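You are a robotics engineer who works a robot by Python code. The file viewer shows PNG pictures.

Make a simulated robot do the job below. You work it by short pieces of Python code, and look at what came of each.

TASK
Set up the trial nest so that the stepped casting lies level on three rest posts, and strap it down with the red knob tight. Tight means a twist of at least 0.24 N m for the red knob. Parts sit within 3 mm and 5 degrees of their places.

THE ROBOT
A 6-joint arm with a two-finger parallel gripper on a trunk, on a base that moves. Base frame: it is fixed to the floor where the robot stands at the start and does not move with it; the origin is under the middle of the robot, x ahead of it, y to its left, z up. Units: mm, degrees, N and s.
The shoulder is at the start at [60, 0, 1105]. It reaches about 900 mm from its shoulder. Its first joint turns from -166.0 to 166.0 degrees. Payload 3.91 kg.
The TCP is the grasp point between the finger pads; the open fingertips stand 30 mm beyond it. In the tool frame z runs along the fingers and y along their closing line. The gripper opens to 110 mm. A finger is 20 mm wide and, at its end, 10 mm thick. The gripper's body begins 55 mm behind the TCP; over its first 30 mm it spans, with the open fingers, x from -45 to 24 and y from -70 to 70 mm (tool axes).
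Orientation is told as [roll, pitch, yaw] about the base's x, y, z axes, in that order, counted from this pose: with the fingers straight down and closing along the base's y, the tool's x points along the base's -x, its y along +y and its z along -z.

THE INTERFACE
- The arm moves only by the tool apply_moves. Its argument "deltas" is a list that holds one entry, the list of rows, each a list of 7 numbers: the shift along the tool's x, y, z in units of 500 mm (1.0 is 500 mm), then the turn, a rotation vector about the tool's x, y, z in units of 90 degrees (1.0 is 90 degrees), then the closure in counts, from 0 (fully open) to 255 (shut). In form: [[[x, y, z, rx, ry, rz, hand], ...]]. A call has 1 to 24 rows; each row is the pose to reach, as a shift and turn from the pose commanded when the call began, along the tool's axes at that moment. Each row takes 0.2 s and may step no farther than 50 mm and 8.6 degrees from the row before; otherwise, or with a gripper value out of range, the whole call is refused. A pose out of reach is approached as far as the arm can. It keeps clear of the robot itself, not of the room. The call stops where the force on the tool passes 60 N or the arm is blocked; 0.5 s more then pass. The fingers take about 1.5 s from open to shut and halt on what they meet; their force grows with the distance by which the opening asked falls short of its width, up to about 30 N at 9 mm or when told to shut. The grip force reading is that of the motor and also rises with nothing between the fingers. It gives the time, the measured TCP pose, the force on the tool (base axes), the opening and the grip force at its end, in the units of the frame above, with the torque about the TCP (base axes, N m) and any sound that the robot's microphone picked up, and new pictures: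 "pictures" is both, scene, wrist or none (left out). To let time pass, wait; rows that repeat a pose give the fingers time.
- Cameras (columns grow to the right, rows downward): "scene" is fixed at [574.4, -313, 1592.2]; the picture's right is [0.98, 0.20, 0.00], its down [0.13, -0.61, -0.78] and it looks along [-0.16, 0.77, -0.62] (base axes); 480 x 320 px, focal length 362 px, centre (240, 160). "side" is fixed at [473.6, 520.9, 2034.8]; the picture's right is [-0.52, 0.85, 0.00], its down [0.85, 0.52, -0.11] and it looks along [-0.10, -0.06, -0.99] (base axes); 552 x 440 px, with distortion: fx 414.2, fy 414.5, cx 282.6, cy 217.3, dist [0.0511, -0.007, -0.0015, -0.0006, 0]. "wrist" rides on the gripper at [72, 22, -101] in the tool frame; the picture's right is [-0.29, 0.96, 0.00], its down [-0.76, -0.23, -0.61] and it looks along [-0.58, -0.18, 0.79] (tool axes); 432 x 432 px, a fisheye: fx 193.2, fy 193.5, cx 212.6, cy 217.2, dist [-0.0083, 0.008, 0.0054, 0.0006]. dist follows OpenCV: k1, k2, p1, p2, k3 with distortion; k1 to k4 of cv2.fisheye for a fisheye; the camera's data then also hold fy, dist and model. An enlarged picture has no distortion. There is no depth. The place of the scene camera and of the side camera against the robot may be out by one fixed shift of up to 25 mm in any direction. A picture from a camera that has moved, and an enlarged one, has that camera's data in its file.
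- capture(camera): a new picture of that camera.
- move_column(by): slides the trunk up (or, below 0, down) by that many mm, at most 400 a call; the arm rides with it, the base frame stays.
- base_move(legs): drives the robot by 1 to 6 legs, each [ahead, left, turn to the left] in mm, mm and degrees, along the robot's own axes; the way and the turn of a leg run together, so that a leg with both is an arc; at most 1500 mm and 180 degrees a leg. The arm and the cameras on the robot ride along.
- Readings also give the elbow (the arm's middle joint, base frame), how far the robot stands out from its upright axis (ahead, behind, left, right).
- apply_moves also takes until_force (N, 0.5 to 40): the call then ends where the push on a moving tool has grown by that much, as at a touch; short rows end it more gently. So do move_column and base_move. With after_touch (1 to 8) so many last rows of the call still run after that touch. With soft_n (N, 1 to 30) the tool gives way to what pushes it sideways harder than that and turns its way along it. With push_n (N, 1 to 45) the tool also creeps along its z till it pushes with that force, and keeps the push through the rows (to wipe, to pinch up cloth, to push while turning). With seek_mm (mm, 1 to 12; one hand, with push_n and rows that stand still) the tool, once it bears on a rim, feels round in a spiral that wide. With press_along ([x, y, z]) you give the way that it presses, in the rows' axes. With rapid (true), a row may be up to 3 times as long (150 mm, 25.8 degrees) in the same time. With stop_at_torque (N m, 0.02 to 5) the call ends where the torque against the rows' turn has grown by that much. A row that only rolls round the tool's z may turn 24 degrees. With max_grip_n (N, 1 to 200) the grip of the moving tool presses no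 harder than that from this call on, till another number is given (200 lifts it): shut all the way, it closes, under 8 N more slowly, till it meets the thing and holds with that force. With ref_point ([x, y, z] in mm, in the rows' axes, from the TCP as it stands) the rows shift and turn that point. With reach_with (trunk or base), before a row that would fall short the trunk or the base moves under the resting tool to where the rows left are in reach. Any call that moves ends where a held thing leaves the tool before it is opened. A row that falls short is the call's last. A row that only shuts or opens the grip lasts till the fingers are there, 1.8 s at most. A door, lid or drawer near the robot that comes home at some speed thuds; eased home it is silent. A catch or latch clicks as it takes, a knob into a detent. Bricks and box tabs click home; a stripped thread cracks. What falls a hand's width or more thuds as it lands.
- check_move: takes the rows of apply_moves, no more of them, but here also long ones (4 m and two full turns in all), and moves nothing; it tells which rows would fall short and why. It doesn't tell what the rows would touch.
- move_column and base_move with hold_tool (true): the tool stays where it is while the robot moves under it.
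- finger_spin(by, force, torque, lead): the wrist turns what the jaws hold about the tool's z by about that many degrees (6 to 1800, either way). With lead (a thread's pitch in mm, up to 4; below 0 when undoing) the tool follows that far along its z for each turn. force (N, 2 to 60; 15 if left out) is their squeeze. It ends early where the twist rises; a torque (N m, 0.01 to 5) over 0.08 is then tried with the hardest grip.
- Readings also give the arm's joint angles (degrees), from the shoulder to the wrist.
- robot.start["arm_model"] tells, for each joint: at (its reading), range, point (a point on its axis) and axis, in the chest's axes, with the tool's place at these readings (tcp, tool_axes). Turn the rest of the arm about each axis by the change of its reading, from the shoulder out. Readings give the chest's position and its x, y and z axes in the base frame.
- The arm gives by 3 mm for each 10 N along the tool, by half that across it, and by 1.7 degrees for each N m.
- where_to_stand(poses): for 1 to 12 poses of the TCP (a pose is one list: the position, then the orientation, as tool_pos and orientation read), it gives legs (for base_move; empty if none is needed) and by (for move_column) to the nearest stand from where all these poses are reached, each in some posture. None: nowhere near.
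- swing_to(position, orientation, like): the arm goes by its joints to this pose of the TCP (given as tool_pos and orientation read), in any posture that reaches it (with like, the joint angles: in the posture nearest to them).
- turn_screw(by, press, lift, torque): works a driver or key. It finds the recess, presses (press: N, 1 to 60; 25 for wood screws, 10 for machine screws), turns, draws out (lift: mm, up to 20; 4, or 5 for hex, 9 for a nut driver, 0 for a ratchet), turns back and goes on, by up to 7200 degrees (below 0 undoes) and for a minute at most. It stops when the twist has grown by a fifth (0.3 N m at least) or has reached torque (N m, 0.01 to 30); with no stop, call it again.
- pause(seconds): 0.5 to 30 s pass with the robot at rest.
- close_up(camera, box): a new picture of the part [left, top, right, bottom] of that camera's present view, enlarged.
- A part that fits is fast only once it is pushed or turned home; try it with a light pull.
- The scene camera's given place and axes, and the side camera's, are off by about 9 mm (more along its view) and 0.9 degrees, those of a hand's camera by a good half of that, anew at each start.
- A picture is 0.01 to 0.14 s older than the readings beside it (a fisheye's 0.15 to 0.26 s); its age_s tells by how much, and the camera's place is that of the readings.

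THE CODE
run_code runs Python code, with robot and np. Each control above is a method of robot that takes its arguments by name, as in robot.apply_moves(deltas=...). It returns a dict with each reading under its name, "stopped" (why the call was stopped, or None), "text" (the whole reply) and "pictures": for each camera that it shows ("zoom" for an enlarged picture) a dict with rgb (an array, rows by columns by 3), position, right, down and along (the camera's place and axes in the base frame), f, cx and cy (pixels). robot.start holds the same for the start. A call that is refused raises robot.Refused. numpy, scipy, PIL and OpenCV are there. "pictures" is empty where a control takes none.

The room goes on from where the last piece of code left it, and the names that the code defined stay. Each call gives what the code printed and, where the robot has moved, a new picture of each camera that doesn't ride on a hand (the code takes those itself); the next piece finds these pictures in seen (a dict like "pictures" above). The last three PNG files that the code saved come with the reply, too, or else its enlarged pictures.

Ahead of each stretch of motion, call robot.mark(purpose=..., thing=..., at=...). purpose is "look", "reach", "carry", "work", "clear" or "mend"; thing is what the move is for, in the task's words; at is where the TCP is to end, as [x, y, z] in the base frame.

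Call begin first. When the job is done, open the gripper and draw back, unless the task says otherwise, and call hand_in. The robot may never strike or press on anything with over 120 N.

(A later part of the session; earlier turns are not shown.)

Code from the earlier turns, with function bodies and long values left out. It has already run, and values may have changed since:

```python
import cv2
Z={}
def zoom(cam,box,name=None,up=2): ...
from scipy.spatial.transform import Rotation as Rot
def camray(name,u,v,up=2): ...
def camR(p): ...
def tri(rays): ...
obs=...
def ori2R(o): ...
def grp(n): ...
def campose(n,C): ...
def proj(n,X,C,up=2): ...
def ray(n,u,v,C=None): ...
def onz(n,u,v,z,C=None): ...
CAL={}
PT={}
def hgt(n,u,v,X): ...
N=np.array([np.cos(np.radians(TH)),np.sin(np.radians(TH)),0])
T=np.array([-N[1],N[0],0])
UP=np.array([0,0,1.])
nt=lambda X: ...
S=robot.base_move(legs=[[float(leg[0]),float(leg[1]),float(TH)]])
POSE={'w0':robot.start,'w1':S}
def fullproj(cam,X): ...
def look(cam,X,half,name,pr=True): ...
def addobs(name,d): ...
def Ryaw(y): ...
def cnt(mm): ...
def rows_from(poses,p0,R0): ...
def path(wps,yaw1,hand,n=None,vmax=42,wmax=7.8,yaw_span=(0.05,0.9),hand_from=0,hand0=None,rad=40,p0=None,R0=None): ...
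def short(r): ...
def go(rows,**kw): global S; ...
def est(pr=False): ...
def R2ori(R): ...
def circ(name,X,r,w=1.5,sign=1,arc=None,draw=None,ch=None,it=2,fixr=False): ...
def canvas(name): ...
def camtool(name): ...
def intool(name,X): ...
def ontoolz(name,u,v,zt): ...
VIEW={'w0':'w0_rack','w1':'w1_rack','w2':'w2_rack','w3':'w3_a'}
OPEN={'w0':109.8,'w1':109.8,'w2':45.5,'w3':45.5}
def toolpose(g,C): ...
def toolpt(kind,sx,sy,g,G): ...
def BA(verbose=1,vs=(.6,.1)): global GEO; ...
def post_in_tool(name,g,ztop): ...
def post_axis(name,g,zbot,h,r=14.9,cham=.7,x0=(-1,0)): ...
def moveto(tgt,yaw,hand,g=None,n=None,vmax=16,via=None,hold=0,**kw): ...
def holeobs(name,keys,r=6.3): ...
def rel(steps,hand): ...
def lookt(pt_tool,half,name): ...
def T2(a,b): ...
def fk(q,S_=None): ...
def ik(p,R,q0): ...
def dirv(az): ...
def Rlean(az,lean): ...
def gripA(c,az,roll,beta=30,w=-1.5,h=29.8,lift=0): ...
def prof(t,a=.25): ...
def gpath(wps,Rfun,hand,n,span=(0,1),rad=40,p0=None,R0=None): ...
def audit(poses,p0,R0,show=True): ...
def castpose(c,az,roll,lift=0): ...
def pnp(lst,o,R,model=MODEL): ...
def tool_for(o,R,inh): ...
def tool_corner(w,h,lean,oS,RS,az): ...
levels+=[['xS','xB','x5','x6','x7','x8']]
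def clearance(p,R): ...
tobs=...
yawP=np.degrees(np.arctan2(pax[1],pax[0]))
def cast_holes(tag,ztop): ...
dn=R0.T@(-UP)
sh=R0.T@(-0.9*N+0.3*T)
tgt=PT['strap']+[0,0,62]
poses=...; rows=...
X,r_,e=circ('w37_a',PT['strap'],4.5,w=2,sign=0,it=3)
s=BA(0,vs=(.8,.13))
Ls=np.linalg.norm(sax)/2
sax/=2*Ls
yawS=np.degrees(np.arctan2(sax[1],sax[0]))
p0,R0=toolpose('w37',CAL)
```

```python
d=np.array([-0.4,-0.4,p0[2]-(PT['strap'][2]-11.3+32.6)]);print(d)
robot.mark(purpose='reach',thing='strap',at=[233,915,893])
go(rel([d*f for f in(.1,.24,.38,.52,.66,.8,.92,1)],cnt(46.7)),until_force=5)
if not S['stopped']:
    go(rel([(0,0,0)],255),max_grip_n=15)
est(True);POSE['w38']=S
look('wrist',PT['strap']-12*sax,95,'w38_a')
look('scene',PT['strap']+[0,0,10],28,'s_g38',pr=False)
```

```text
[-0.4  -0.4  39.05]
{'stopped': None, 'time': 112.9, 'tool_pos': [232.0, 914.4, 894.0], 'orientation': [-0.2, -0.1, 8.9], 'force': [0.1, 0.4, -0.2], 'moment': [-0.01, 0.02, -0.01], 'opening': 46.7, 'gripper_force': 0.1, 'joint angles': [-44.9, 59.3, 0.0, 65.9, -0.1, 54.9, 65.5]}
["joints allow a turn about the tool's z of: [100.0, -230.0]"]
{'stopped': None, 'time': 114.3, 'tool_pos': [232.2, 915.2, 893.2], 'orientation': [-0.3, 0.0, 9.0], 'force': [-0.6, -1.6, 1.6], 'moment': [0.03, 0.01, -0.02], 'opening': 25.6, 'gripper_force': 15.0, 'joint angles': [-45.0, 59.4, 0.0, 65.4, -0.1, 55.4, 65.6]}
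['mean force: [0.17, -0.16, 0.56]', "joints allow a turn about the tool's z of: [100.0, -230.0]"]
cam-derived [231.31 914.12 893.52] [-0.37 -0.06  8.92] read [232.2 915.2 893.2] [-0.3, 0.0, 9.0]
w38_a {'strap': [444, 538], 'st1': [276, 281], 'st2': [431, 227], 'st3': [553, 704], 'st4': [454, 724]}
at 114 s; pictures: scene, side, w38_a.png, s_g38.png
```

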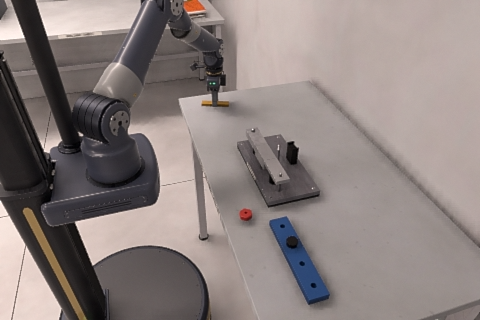

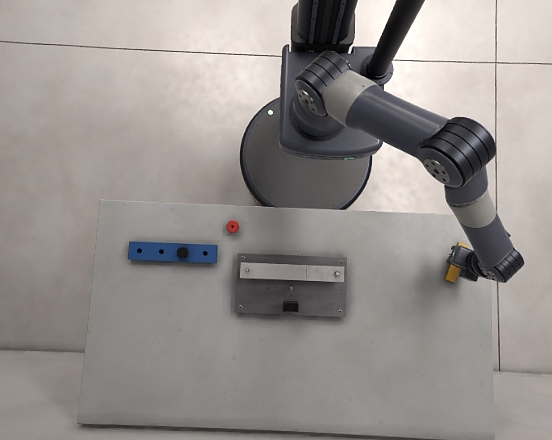

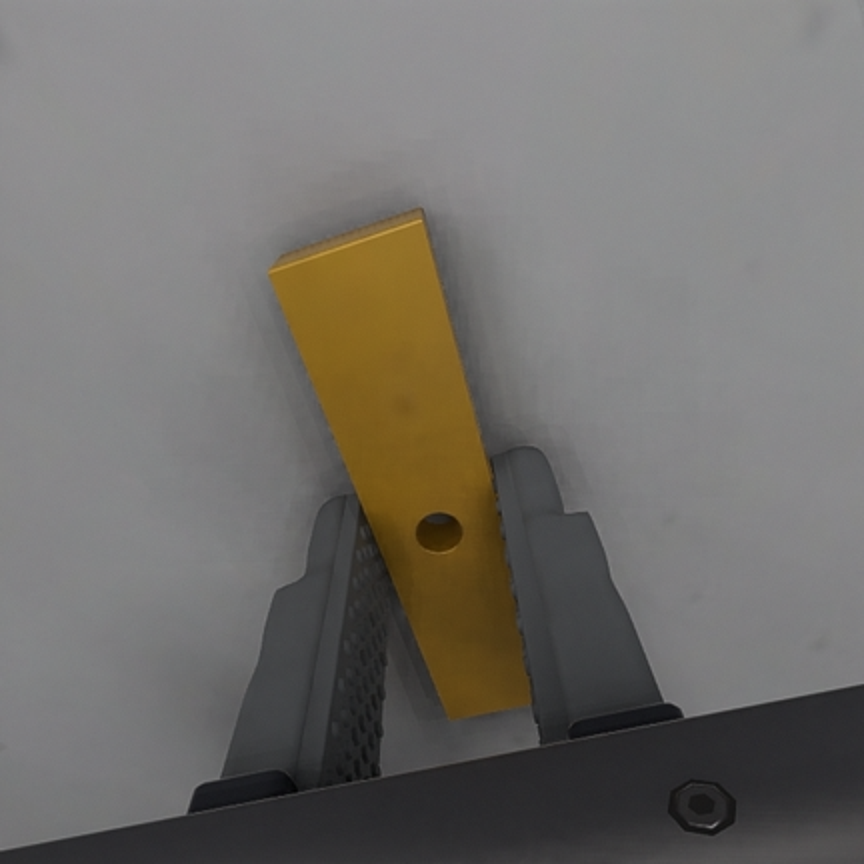

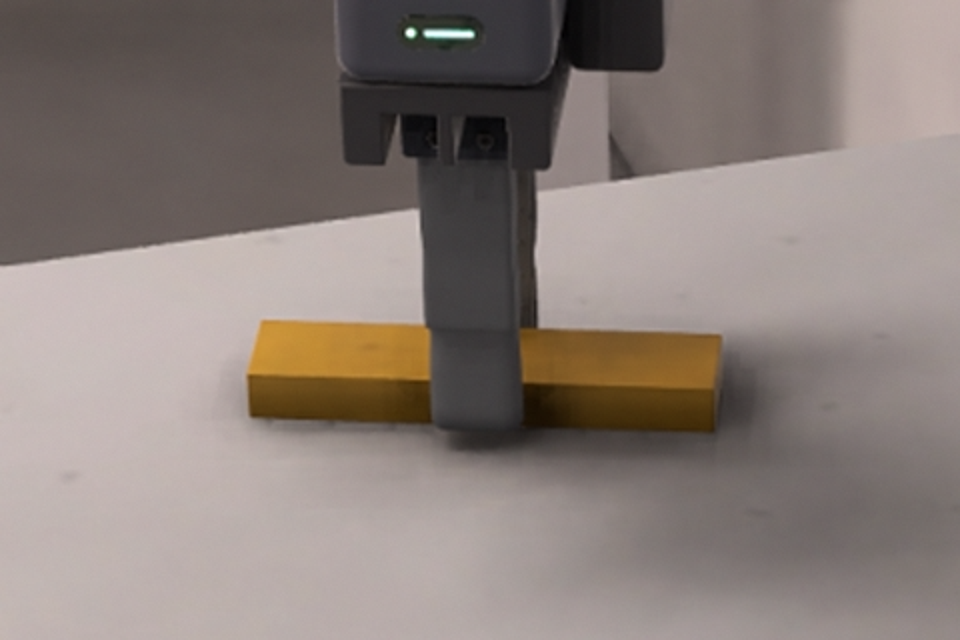

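```python
p0,R0=est();zs_=p0[2]-PT['strap'][2]
pc,Rc=camtool('w38_a');X,r_,e=circ('w38_a',pc+Rc@np.array([0,0,zs_]),4.6,w=2,sign=0,it=3);hs=(X-pc)@Rc;print(hs,r_,e)
yawF=yawP-90
tgt=PT['stud']+[0,0,11.3+9]-Ryaw(yawF)@hs+3.0*T;print(tgt)
rows,poses=path([np.r_[p0[:2],1000],np.r_[tgt[:2],1030],tgt],yawF,255,rad=70,p0=p0,R0=R0,vmax=38,yaw_span=(.15,.85))
for p,R,_ in poses:print(nt(p).round(),end='; ')
robot.mark(purpose='carry',thing='strap to the stud',at=tgt.round().tolist())
go(rows,max_grip_n=200);est(True);POSE['w39']=S;VIEW['w39']='w39_a';OPEN['w39']=S['opening']
p_,R_=est()
look('wrist',p_+R_@[10,0,40],85,'w39_a')
look('scene',PT['stud']+[0,0,5],35,'s_g39',pr=False)
look('side',PT['stud'],45,'t_g39',pr=False)
```

```text
[ 0.17 -0.05 21.35] 4.69760316409747 0.0382592420636807
[ 526.98  564.86 1001.58]
[645. 689. 897.]; [645. 689. 908.]; [645. 689. 927.]; [645. 687. 952.]; [648. 673. 982.]; [ 654.  642. 1001.]; [ 661.  606. 1006.]; [ 668.  570. 1008.]; [ 676.  534. 1010.]; [ 683.  498. 1013.]; [ 690.  462. 1015.]; [ 697.  426. 1018.]; [ 704.  389. 1020.]; [ 712.  353. 1022.]; [ 719.  317. 1025.]; [ 725.  284. 1026.]; [ 730.  259. 1024.]; [ 734.  243. 1016.]; [ 734.  240. 1005.]; [ 734.  240. 1002.]; {'stopped': None, 'time': 118.8, 'tool_pos': [528.4, 564.8, 1002.7], 'orientation': [0.1, 0.1, 28.9], 'force': [0.7, 0.0, -2.3], 'moment': [0.01, -0.02, 0.02], 'opening': 25.7, 'gripper_force': 29.3, 'joint angles': [6.9, 39.3, 0.0, 81.4, 0.2, 59.1, -6.5]}
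["joints allow a turn about the tool's z of: [180.0, -160.0]"]
cam-derived [ 527.78  564.77 1001.84] [ 0.07 -0.13 28.96] read [ 528.4  564.8 1002.7] [0.1, 0.1, 28.9]
w39_a {'scrB': [109, 667], 'h1': [113, 326], 'h2': [380, 233], 'h3': [687, 127], 'stud': [431, 528], 'pl2': [95, 706], 'n5': [139, 235], 'n6': [235, 436], 'n7': [541, 87], 'n8': [583, 329]}
at 119 s; pictures: scene, side, w39_a.png, s_g39.png, t_g39.png
```

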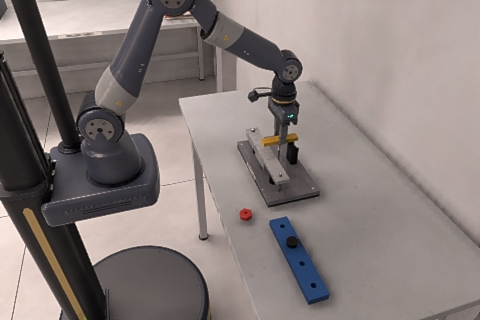

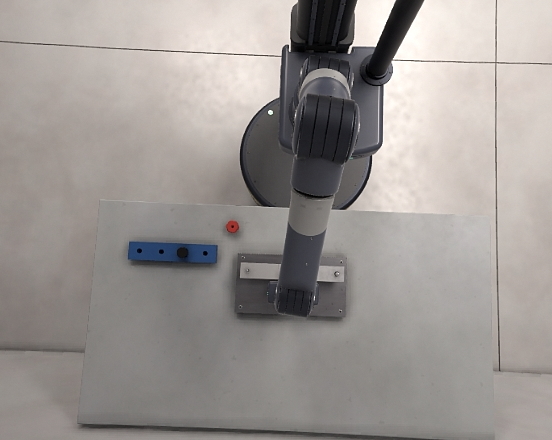

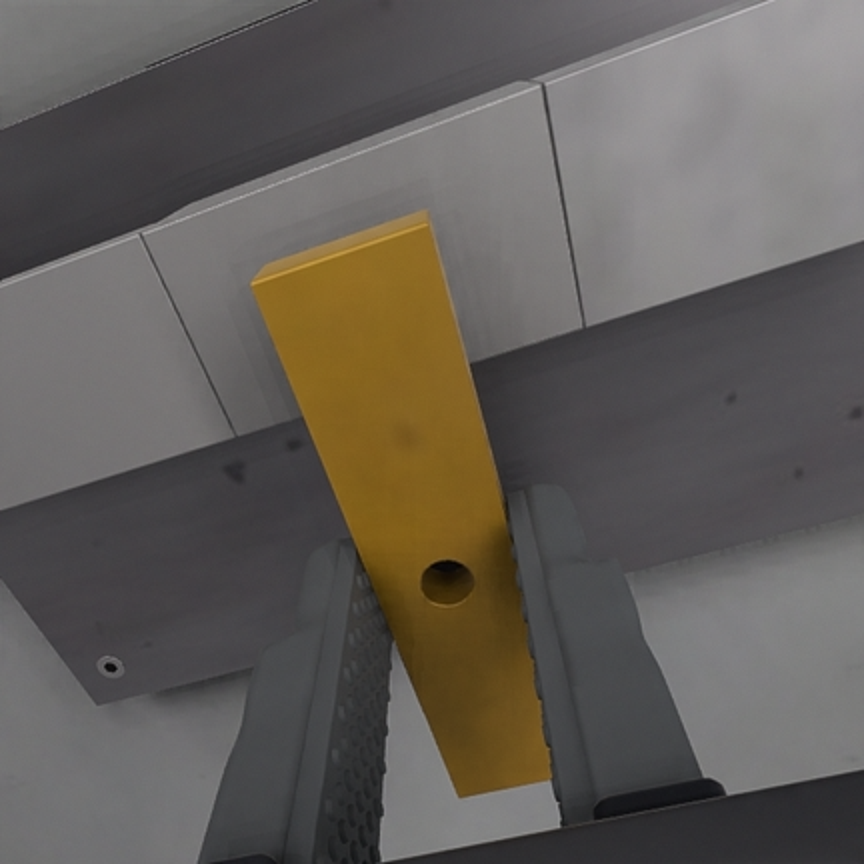

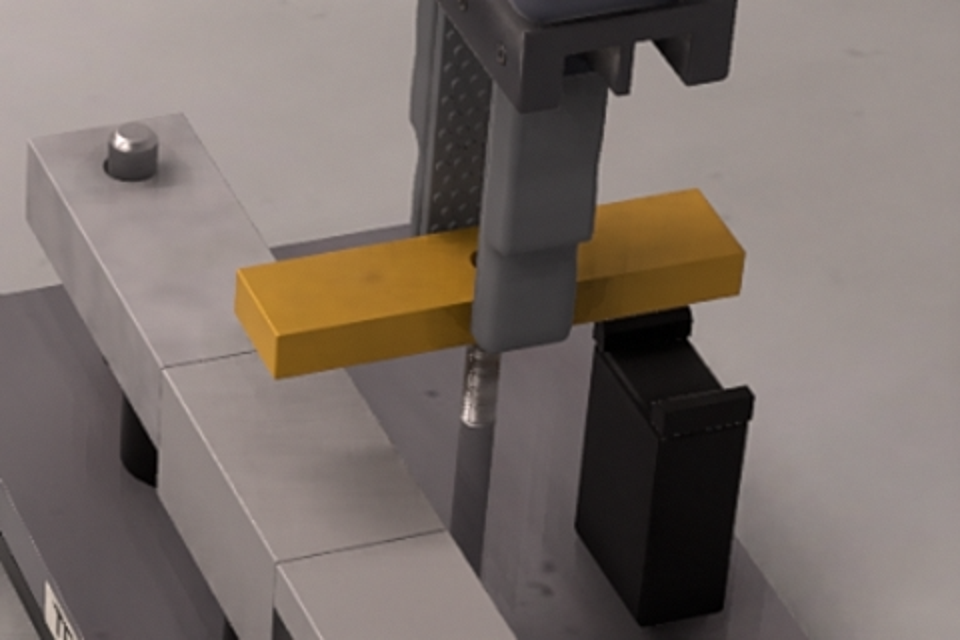

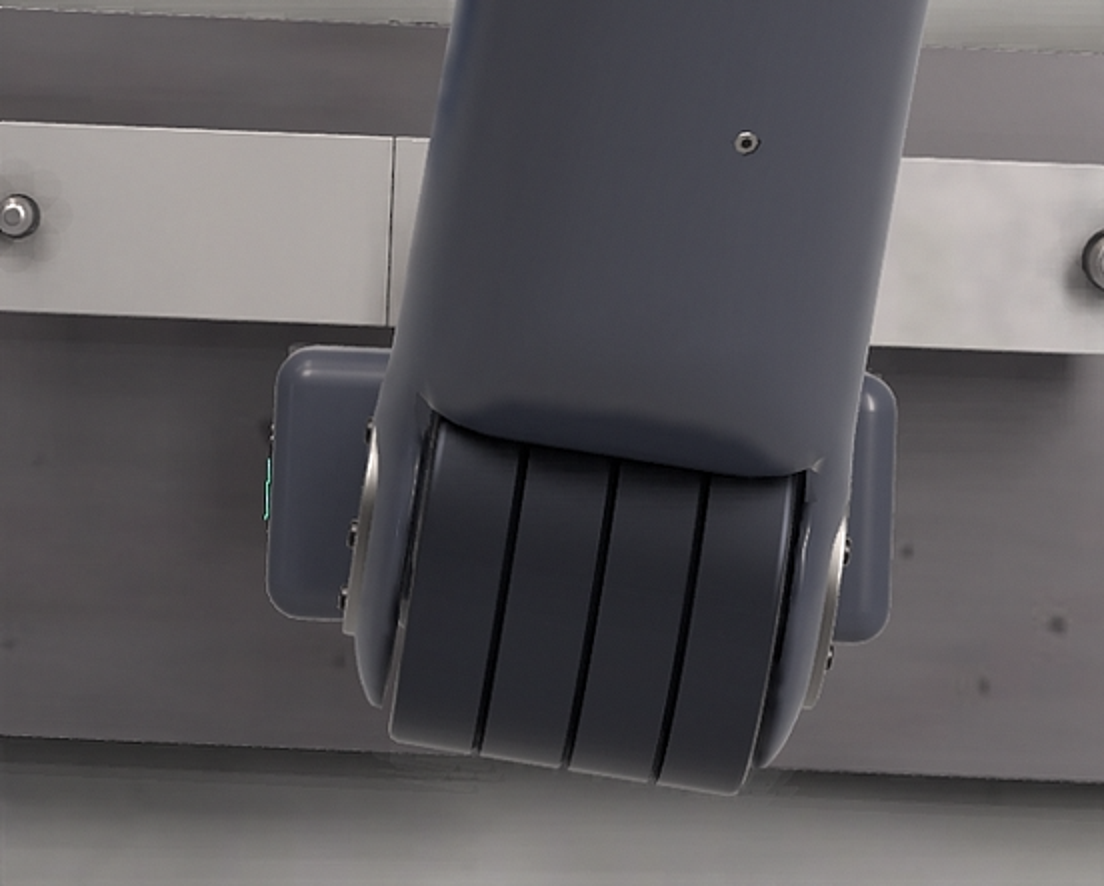

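```python
addobs('w39_a',{'n5':(141,234),'n6':(235,435),'n7':(542,84),'n8':(584,328),'scrB':(110.5,667),'pl2':(97,706)})
levels+=[['n%d'%i for i in range(1,9)]]
tobs+=[('s_g39','w39','o',1,-1,502,54)]
s=BA(0,vs=(.8,.13));print(CAL['w39'],s.cost)
tp,tR=toolpose('w39',CAL);print(tp,R2ori(tR),'stud in tool',(PT['stud']-tp)@tR)
X,r_,e=circ('w39_a',tp+tR@np.array([0,0,zs_]),4.6,w=2,sign=0,it=3);print('hole',(X-tp)@tR,r_,e)
Mo=[(54.7,-12.9,0),(54.7,12.9,0),(-54.7,-12.9,0),(54.7,-12.9,11.3),(54.7,12.9,11.3),(-54.7,-12.9,11.3)]
lst=[('w39_a',Mo[0],251,285),('w39_a',Mo[1],429,221),('w39_a',Mo[2],459,798),('w39_a',(0,0,0),*proj('w39_a',X,CAL)),
('s_g39',Mo[0],276,336),('s_g39',Mo[1],237,270),('s_g39',Mo[2],745,251),('s_g39',(-54.7,12.9,0),697,189),('s_g39',Mo[3],275,378),('s_g39',Mo[5],741,293)]
o,R=pnp(lst,tp+tR@np.array([0,0,zs_]),tR);print((o-tp)@tR,Rot.from_matrix(tR.T@R).as_rotvec(degrees=True),R2ori(R),'plate',yawP-90,'hole vs stud',nt(o)-nt(PT['stud']))
for uv in[(492,654),(588,658),(489,730),(585,734)]:print(nt(onz('t_g37',*uv,940))-nt(PT['stud']))
```

```text
[ 0.46 -0.11  0.26 -0.01  0.04 -0.04] 155.9735713842903
[ 528.18  564.59 1002.04] [ 0.09 -0.09 28.92] stud in tool [ 1.16 -2.29 42.08]
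hole [ 0.08 -0.01 21.35] 4.6456981036638805 0.03547916134842133
pnp rms 0.69
[-0.02  0.08 21.7 ] [ 0.86 -0.02 -0.03] [-0.77 -0.12 28.96] plate 29.110862557562854 hole vs stud [ 1.15  2.34 20.39]
[ 37.13 -13.33 -19.95]
[ 37.    13.57 -19.95]
[ 58.04 -13.23 -19.95]
[ 57.91  13.61 -19.95]
at 119 s; pictures: none, as the robot has not moved
```

```python
robot.mark(purpose='carry',thing='strap down the stud onto casting and heel block',at=[528,562,972])
dx,dy=1.1,-2.25
go(rel([(dx*.5,dy*.5,1.5),(dx,dy,3.5)]+[(dx,dy,z,0,0,-.08) for z in(6,9,12,16,20,24,27,29.5,31.5,33)],255),until_force=6)
est(True);POSE['w40']=S
p_,R_=est()
look('wrist',p_+R_@[10,0,30],85,'w40_a')
look('scene',PT['stud']+[0,0,-8],30,'s_g40',pr=False)
```

```text
{'stopped': "stopped in row 12: the force on the tool changed by as much as was asked; the commanded pose now lies on the row's line, as far along as the tool got", 'time': 121.6, 'tool_pos': [527.6, 561.3, 973.5], 'orientation': [0.1, -0.1, 28.9], 'force': [1.1, -0.2, -0.1], 'moment': [-0.03, 0.01, -0.02], 'opening': 25.7, 'gripper_force': 29.4, 'joint angles': [7.1, 42.0, 0.0, 82.8, 0.2, 55.1, -6.7]}
["joints allow a turn about the tool's z of: [180.0, -160.0]", "stopped in row 12: the force on the tool changed by as much as was asked; the commanded pose now lies on the row's line, as far along as the tool got"]
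cam-derived [528.35 563.5  972.79] [ 0.16 -0.05 29.02] read [527.6 561.3 973.5] [0.1, -0.1, 28.9]
w40_a {'scrB': [85, 704], 'h1': [80, 335], 'h2': [385, 231], 'h3': [742, 110], 'stud': [446, 587], 'pl2': [70, 744], 'n5': [93, 242], 'n6': [213, 474], 'n7': [585, 62], 'n8': [628, 353]}
at 122 s; pictures: scene, side, w40_a.png, s_g40.png
```

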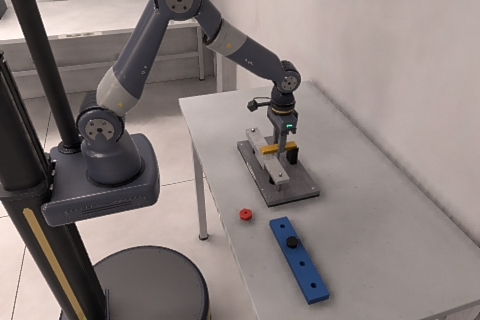

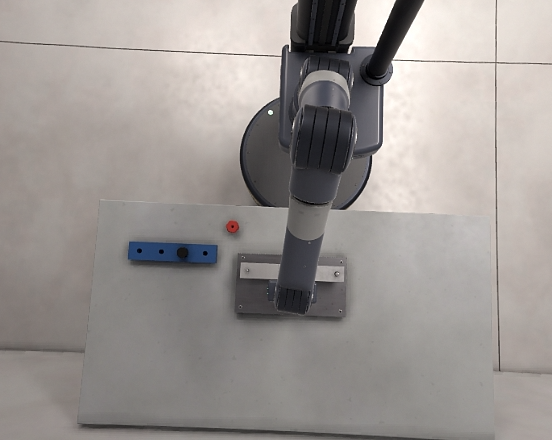

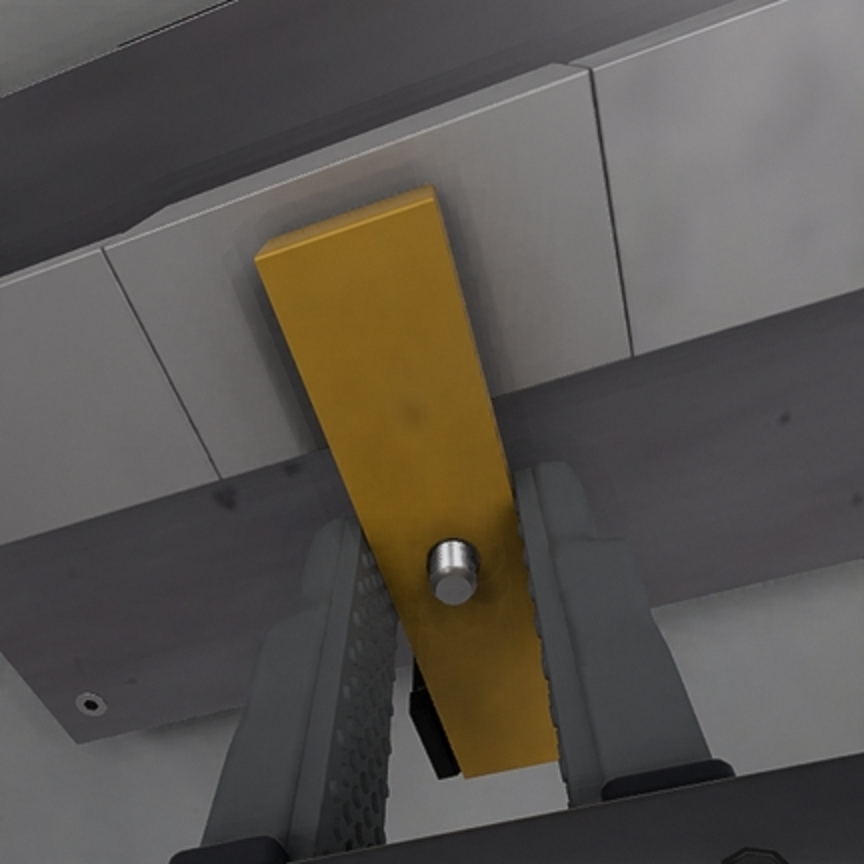

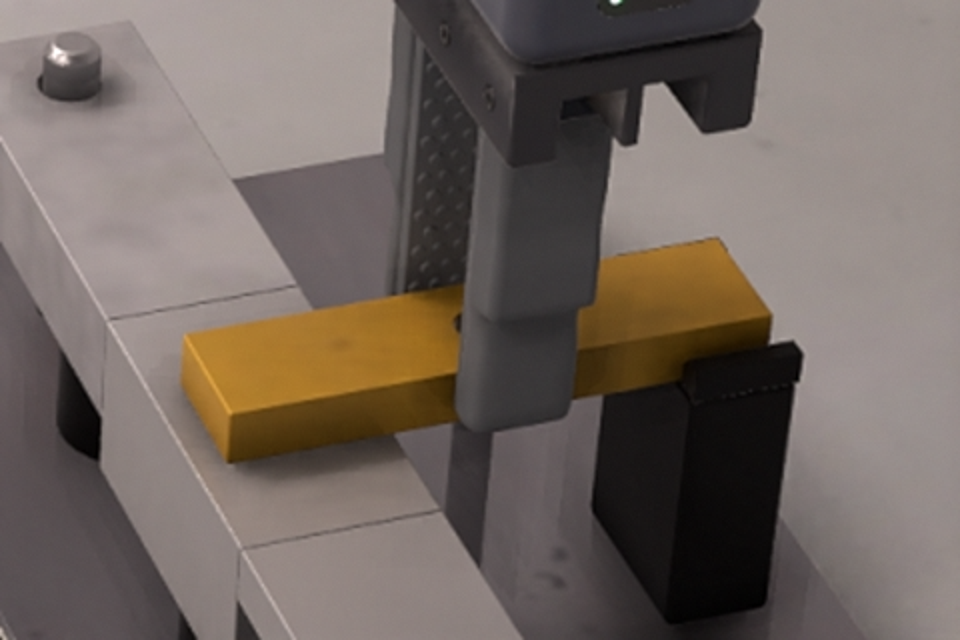

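```python
im=Z['t_knob']['rgb'].astype(float);m=((im[...,0]-im[...,1])>45).astype(np.uint8)
cs,_=cv2.findContours(m,cv2.RETR_EXTERNAL,cv2.CHAIN_APPROX_NONE);c=max(cs,key=len)[:,0,:]
W_=np.array([onz('t_knob',2*u+1,2*v+1,PT['knob'][2]-4) for u,v in c]);cc=W_.mean(0);an=np.arctan2(*(W_-cc)[:,[1,0]].T);rr=np.linalg.norm((W_-cc)[:,:2],axis=1)
z6=np.mean((rr-rr.mean())*np.exp(6j*an));lobe=np.degrees(np.angle(z6))/6;print(cc,PT['knob'],rr.min(),rr.max(),'lobe az',lobe)
# closing line across flats: yaw+90 = lobe+30 (mod 60)  ->  yaw = lobe (mod 60)
yawK=lobe+60*round((30-lobe)/60);print(yawK)
robot.mark(purpose='clear',thing='strap',at=[528,562,1015])
go(rel([(0,0,0)],cnt(50)))
p0,R0=est()
tgt=PT['knob']+[0,0,55]
rows,poses=path([np.r_[p0[:2],1020],np.r_[tgt[:2],1005],tgt],yawK,cnt(50),rad=50,p0=p0,R0=R0,vmax=34,yaw_span=(.25,.9))
for p,R,_ in poses:print(nt(p).round(),end='; ')
robot.mark(purpose='reach',thing='red knob',at=tgt.round().tolist())
go(rows);est(True);print(tgt);POSE['w41']=S;VIEW['w41']='w41_a';OPEN['w41']=S['opening']
look('wrist',PT['knob'],50,'w41_a')
look('scene',PT['stud']+[0,0,-8],30,'s_g41',pr=False)
look('side',PT['stud'],40,'t_g41',pr=False)
```

```text
[470.99 337.29 879.07] [471.07 336.99 883.07] 16.036363569251446 18.51180196124338 lobe az -8.373981520414757
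51.62601847958524
{'stopped': None, 'time': 122.3, 'tool_pos': [528.1, 562.2, 973.1], 'orientation': [0.1, 0.0, 28.9], 'force': [0.3, -0.4, -0.1], 'moment': [0.01, 0.01, 0.03], 'opening': 49.8, 'gripper_force': 0.1, 'joint angles': [7.1, 42.1, 0.0, 82.7, 0.2, 55.2, -6.7]}
['mean force: [-0.06, -0.32, 0.19]', "joints allow a turn about the tool's z of: [180.0, -160.0]"]
[734. 238. 978.]; [734. 237. 993.]; [ 724.  226. 1012.]; [ 703.  204. 1017.]; [ 681.  180. 1015.]; [ 659.  157. 1013.]; [ 637.  134. 1011.]; [ 615.  110. 1009.]; [ 594.   87. 1003.]; [579.  71. 982.]; [575.  68. 958.]; [575.  68. 943.]; [575.  68. 938.]; {'stopped': None, 'time': 125.2, 'tool_pos': [472.6, 334.0, 939.6], 'orientation': [0.1, -0.1, 51.9], 'force': [-0.7, -0.3, -0.3], 'moment': [0.02, -0.01, 0.03], 'opening': 49.8, 'gripper_force': 0.0, 'joint angles': [36.1, 36.2, 0.0, 102.4, 0.1, 41.5, -58.6]}
["joints allow a turn about the tool's z of: [230.0, -110.0]"]
cam-derived [470.52 333.26 938.49] [ 0.16  0.12 51.86] read [472.6 334.  939.6] [0.1, -0.1, 51.9]
[471.07 336.99 938.07]
w41_a {'knob': [425, 468], 'r3': [59, 795]}
at 125 s; pictures: scene, side, w41_a.png, s_g41.png, t_g41.png
```

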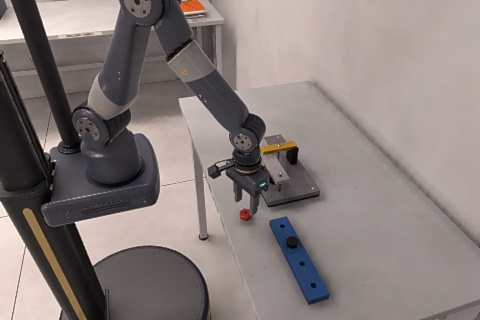

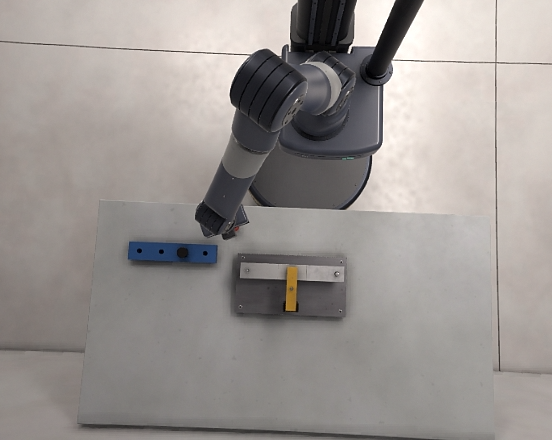

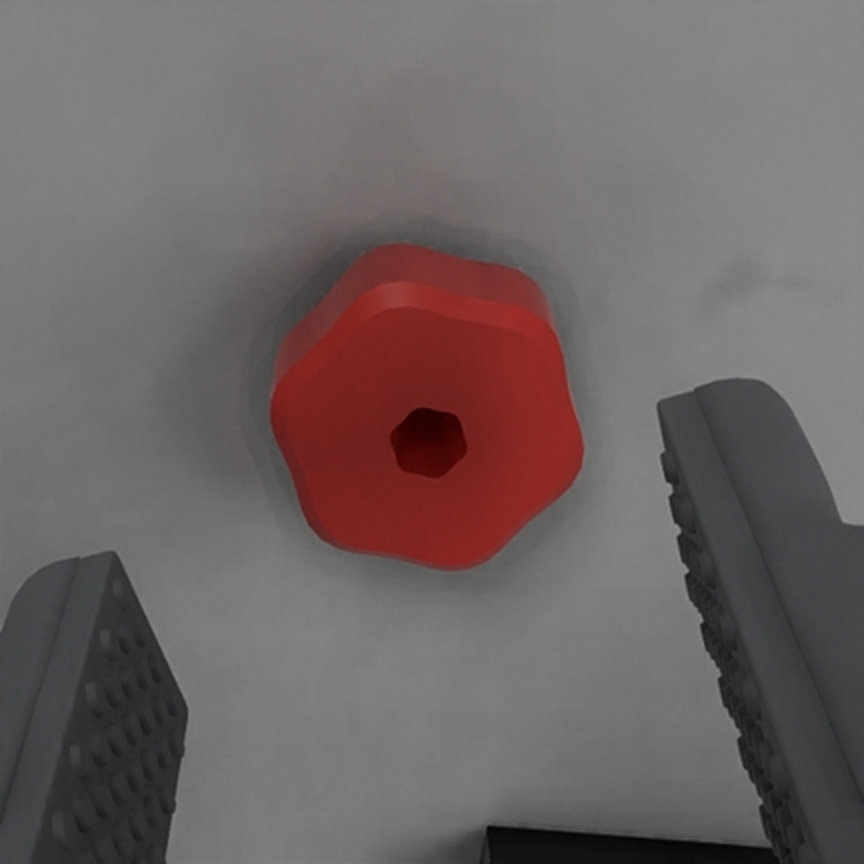

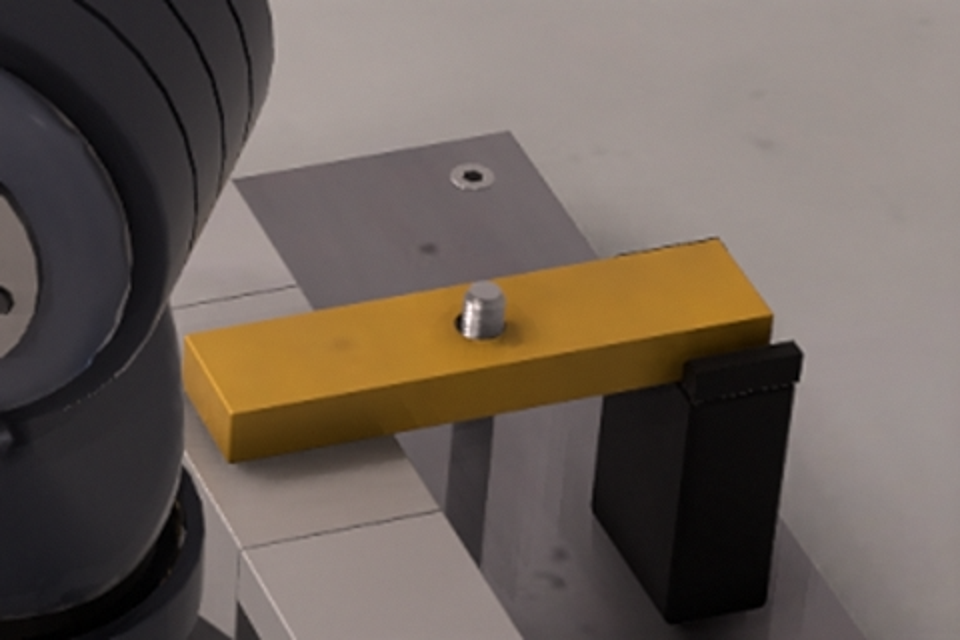

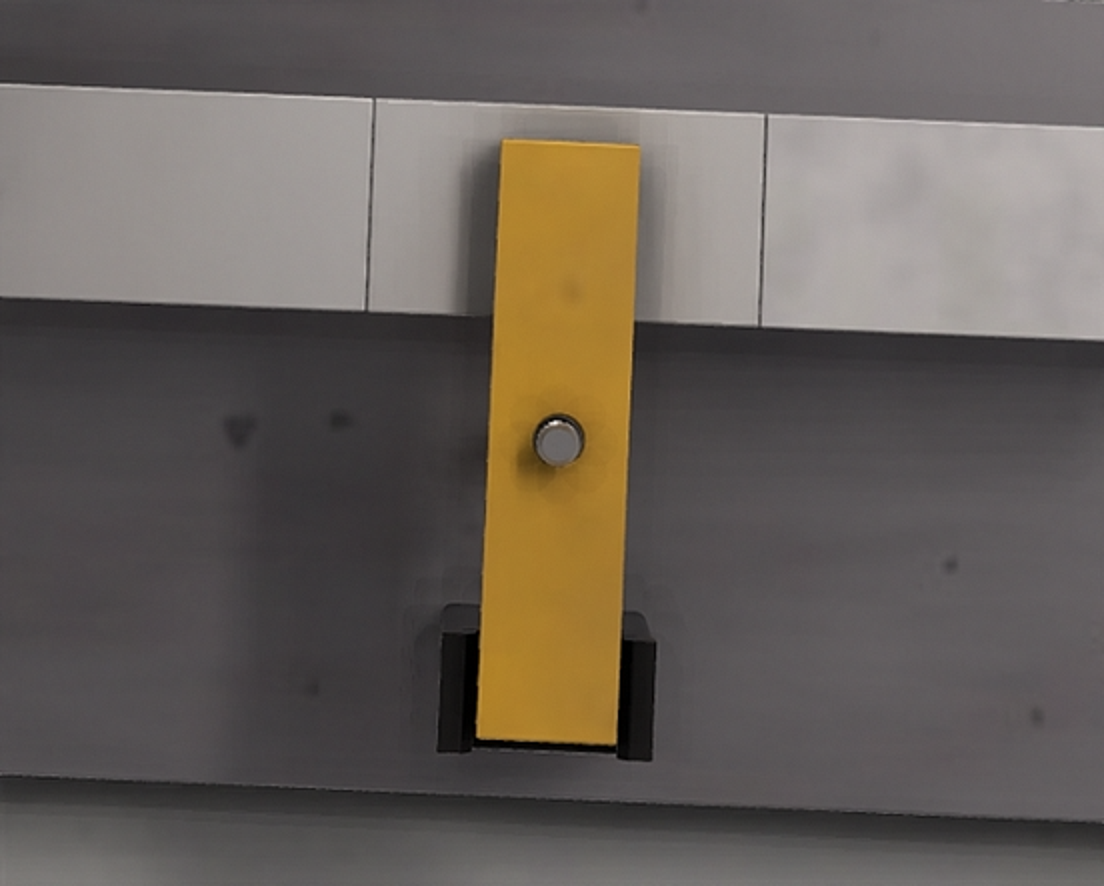

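```python
print([nt(T2(a,b)[0]) for a,b in[(('t_g41',503,140),('s_g41',232,414)),(('t_g41',640,146),('s_g41',187,336)),(('t_g41',476,740),('s_g41',774,314)),(('t_g41',617,745),('s_g41',720,238))]])
look('scene',PT['knob']+[0,0,60],48,'s_g41b',pr=False)
look('wrist',PT['r3']+[-10,30,0],70,'w41_b')
```

```text
[array([679.28, 224.58, 951.76]), array([679.37, 250.09, 951.67]), array([788.97, 224.55, 951.87]), array([788.93, 250.44, 951.89])]
w41_b {'scrA': [652, 544], 'knob': [540, 148], 'r3': [283, 378], 'pA': [60, 645], 'pl1': [592, 495], 'n1': [676, 837]}
at 125 s; pictures: s_g41b.png, w41_b.png
```

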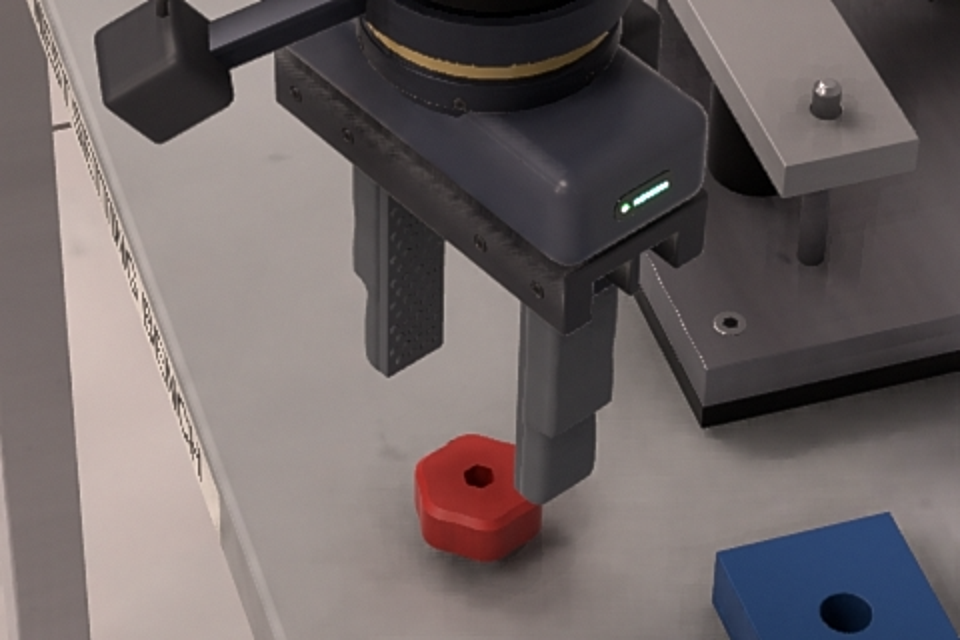

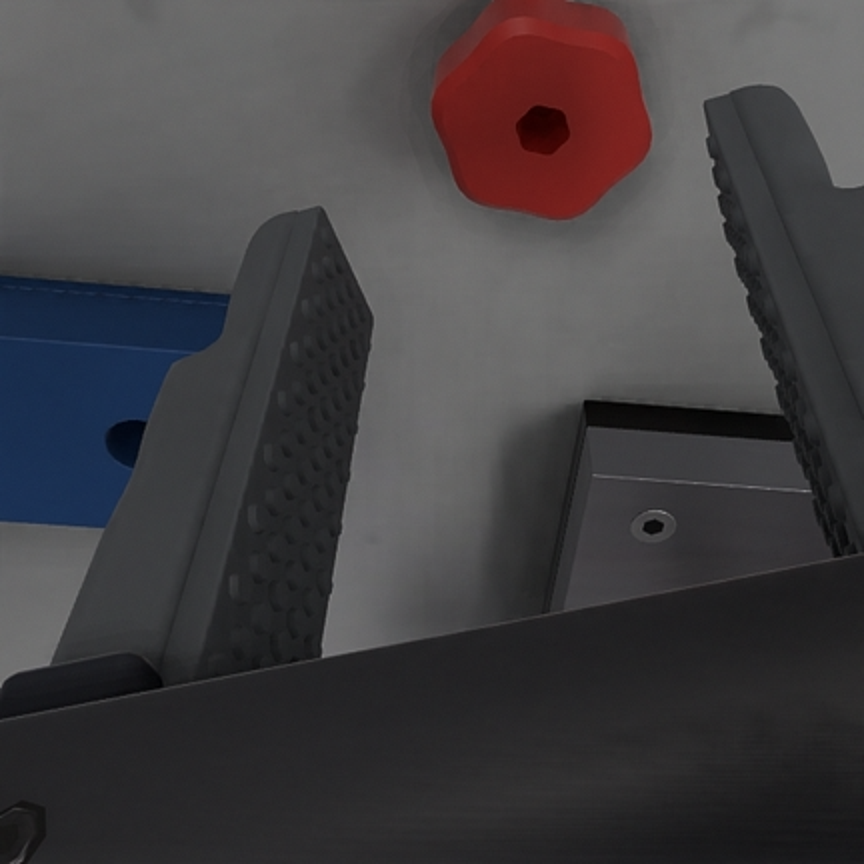

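```python
addobs('w41_a',{'knob':(429,443)});addobs('w41_b',{'knob':(543,129.5),'scrA':(654,526),'pl1':(592,475)})
tobs+=[('s_g41b','w41','o',1,1,296,93),('s_g41b','w41','i',1,1,348,135),('s_g41b','w41','i',1,-1,481,243),('s_g41b','w41','o',1,-1,538,289),('s_g41b','w41','f',1,1,388,376),('s_g41b','w41','f',-1,1,443,345)]
s=BA(0,vs=(.8,.13));print(CAL['w'],CAL['w41'],s.cost)
tp,tR=toolpose('w41',CAL);print(tp,R2ori(tR),PT['knob'],'knob in tool',(PT['knob']-tp)@tR, 'to vertical',(PT['knob']+12*UP-tp)@tR)
```

```text
[-3.68 -1.28  6.43 -0.36  0.25 -0.1 ] [ 0.87  0.23  1.13  0.25 -0.37 -0.02] 167.67487604954903
[472.04 333.92 940.21] [ 0.03 -0.31 51.85] [471.02 337.   883.04] knob in tool [-1.49  2.68 57.17] to vertical [-1.55  2.69 45.17]
at 125 s; pictures: none, as the robot has not moved
```

```python
d=tR.T@np.array([-1.24,1.5,896.3-tp[2]])
robot.mark(purpose='reach',thing='red knob',at=[471,337,896])
go(rel([d*f for f in(.1,.24,.38,.52,.66,.8,.92,1)],cnt(49.8)),until_force=5)
est(True);POSE['w42']=S;VIEW['w42']='w42_a';OPEN['w42']=S['opening']
look('wrist',PT['knob'],60,'w42_a')
look('scene',PT['knob']+[0,0,40],44,'s_g42',pr=False)
```

```text
{'stopped': None, 'time': 127.4, 'tool_pos': [469.7, 335.2, 895.4], 'orientation': [0.0, 0.0, 51.9], 'force': [0.1, 0.4, -0.9], 'moment': [-0.02, -0.03, 0.03], 'opening': 49.8, 'gripper_force': 0.1, 'joint angles': [35.7, 42.5, 0.0, 103.0, 0.1, 34.6, -58.2]}
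["joints allow a turn about the tool's z of: [230.0, -110.0]"]
cam-derived [470.74 336.48 893.05] [ 0.06  0.02 51.76] read [469.7 335.2 895.4] [0.0, 0.0, 51.9]
w42_a {'knob': [425, 443], 'r3': [45, 748]}
at 127 s; pictures: scene, side, w42_a.png, s_g42.png
```

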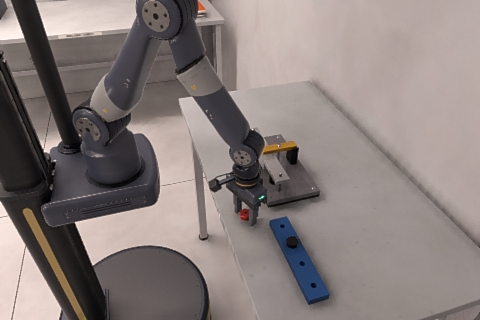

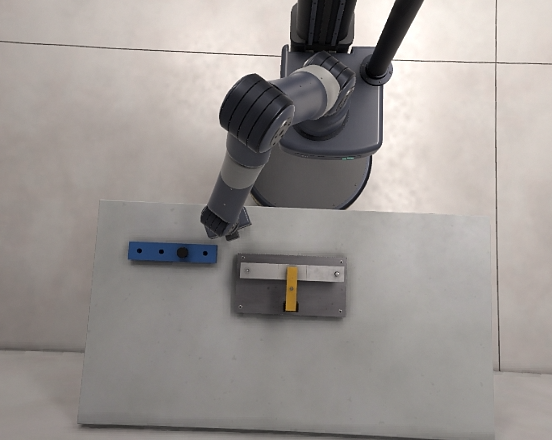

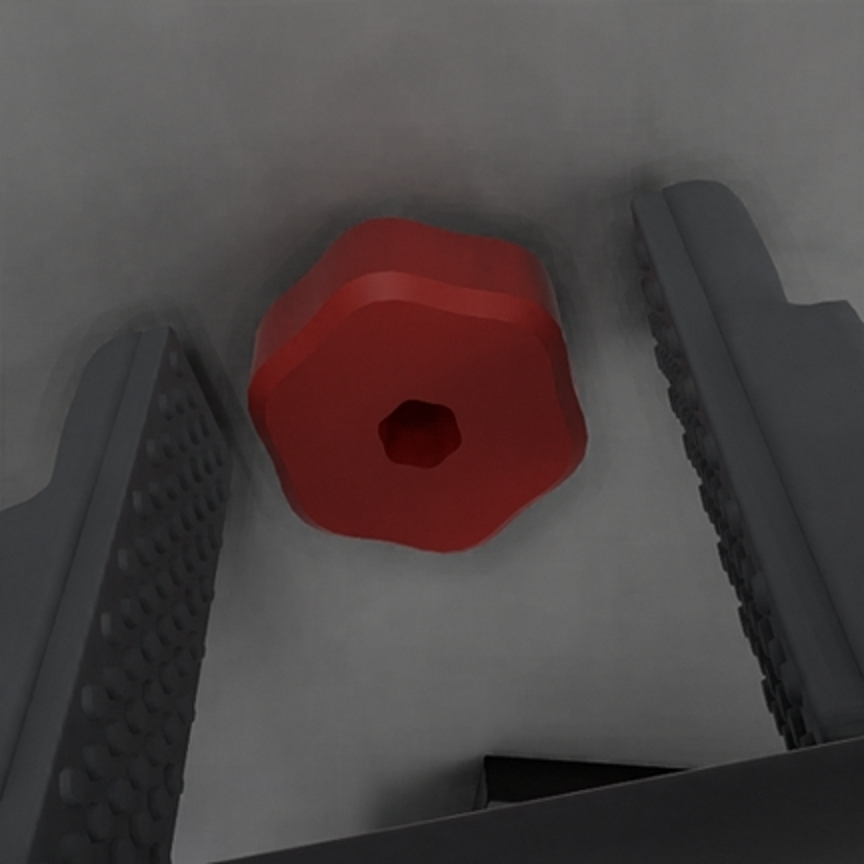

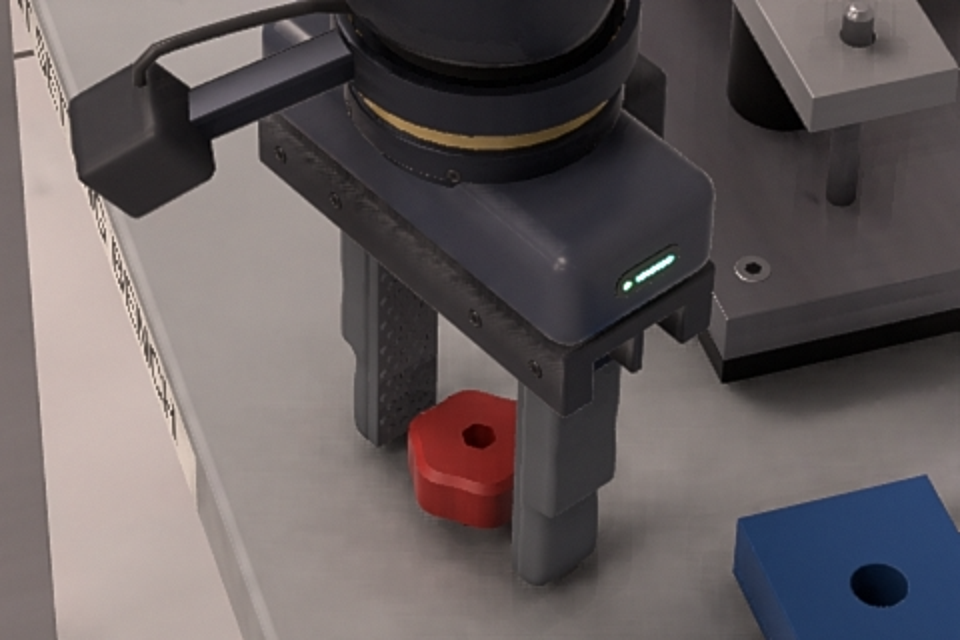

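```python
addobs('w42_a',{'knob':(420.5,434)})
tobs+=[('s_g42','w42','o',1,1,280,154),('s_g42','w42','i',1,1,336,200),('s_g42','w42','i',1,-1,475,319),('s_g42','w42','o',1,-1,535,369),('s_g42','w42','f',1,1,377,446)]
s=BA(0,vs=(.8,.13));print(CAL['w42'],s.cost)
tp,tR=toolpose('w42',CAL);print(tp,R2ori(tR),PT['knob'],'knob in tool',(PT['knob']-tp)@tR)
```

```text
[-0.31 -0.1   1.43  0.08 -0.01  0.01] 173.415528280391
[470.44 336.52 894.54] [ 0.1  -0.04 51.77] [470.99 336.92 883.01] knob in tool [-0.65 -0.21 11.53]
at 127 s; pictures: none, as the robot has not moved
```

```python
go(rel([(-.45,0,-1.2)],cnt(44))+rel([(-.45,0,-1.2)],255),max_grip_n=15)
p0,R0=est(True);POSE['w43']=S
look('wrist',PT['knob'],60,'w43_a')
look('scene',PT['knob']+[0,0,40],44,'s_g43',pr=False)
```

```text
{'stopped': None, 'time': 128.4, 'tool_pos': [470.7, 337.2, 894.8], 'orientation': [0.0, -0.2, 51.8], 'force': [0.8, -0.5, -0.8], 'moment': [0.02, 0.01, -0.03], 'opening': 35.2, 'gripper_force': 13.2, 'joint angles': [35.6, 42.3, 0.0, 103.2, 0.2, 34.4, -58.2]}
["joints allow a turn about the tool's z of: [230.0, -110.0]"]
cam-derived [470.76 338.09 895.08] [-0.05 -0.12 51.89] read [470.7 337.2 894.8] [0.0, -0.2, 51.8]
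w43_a {'knob': [426, 446], 'r3': [52, 749]}
at 128 s; pictures: scene, side, w43_a.png, s_g43.png
```

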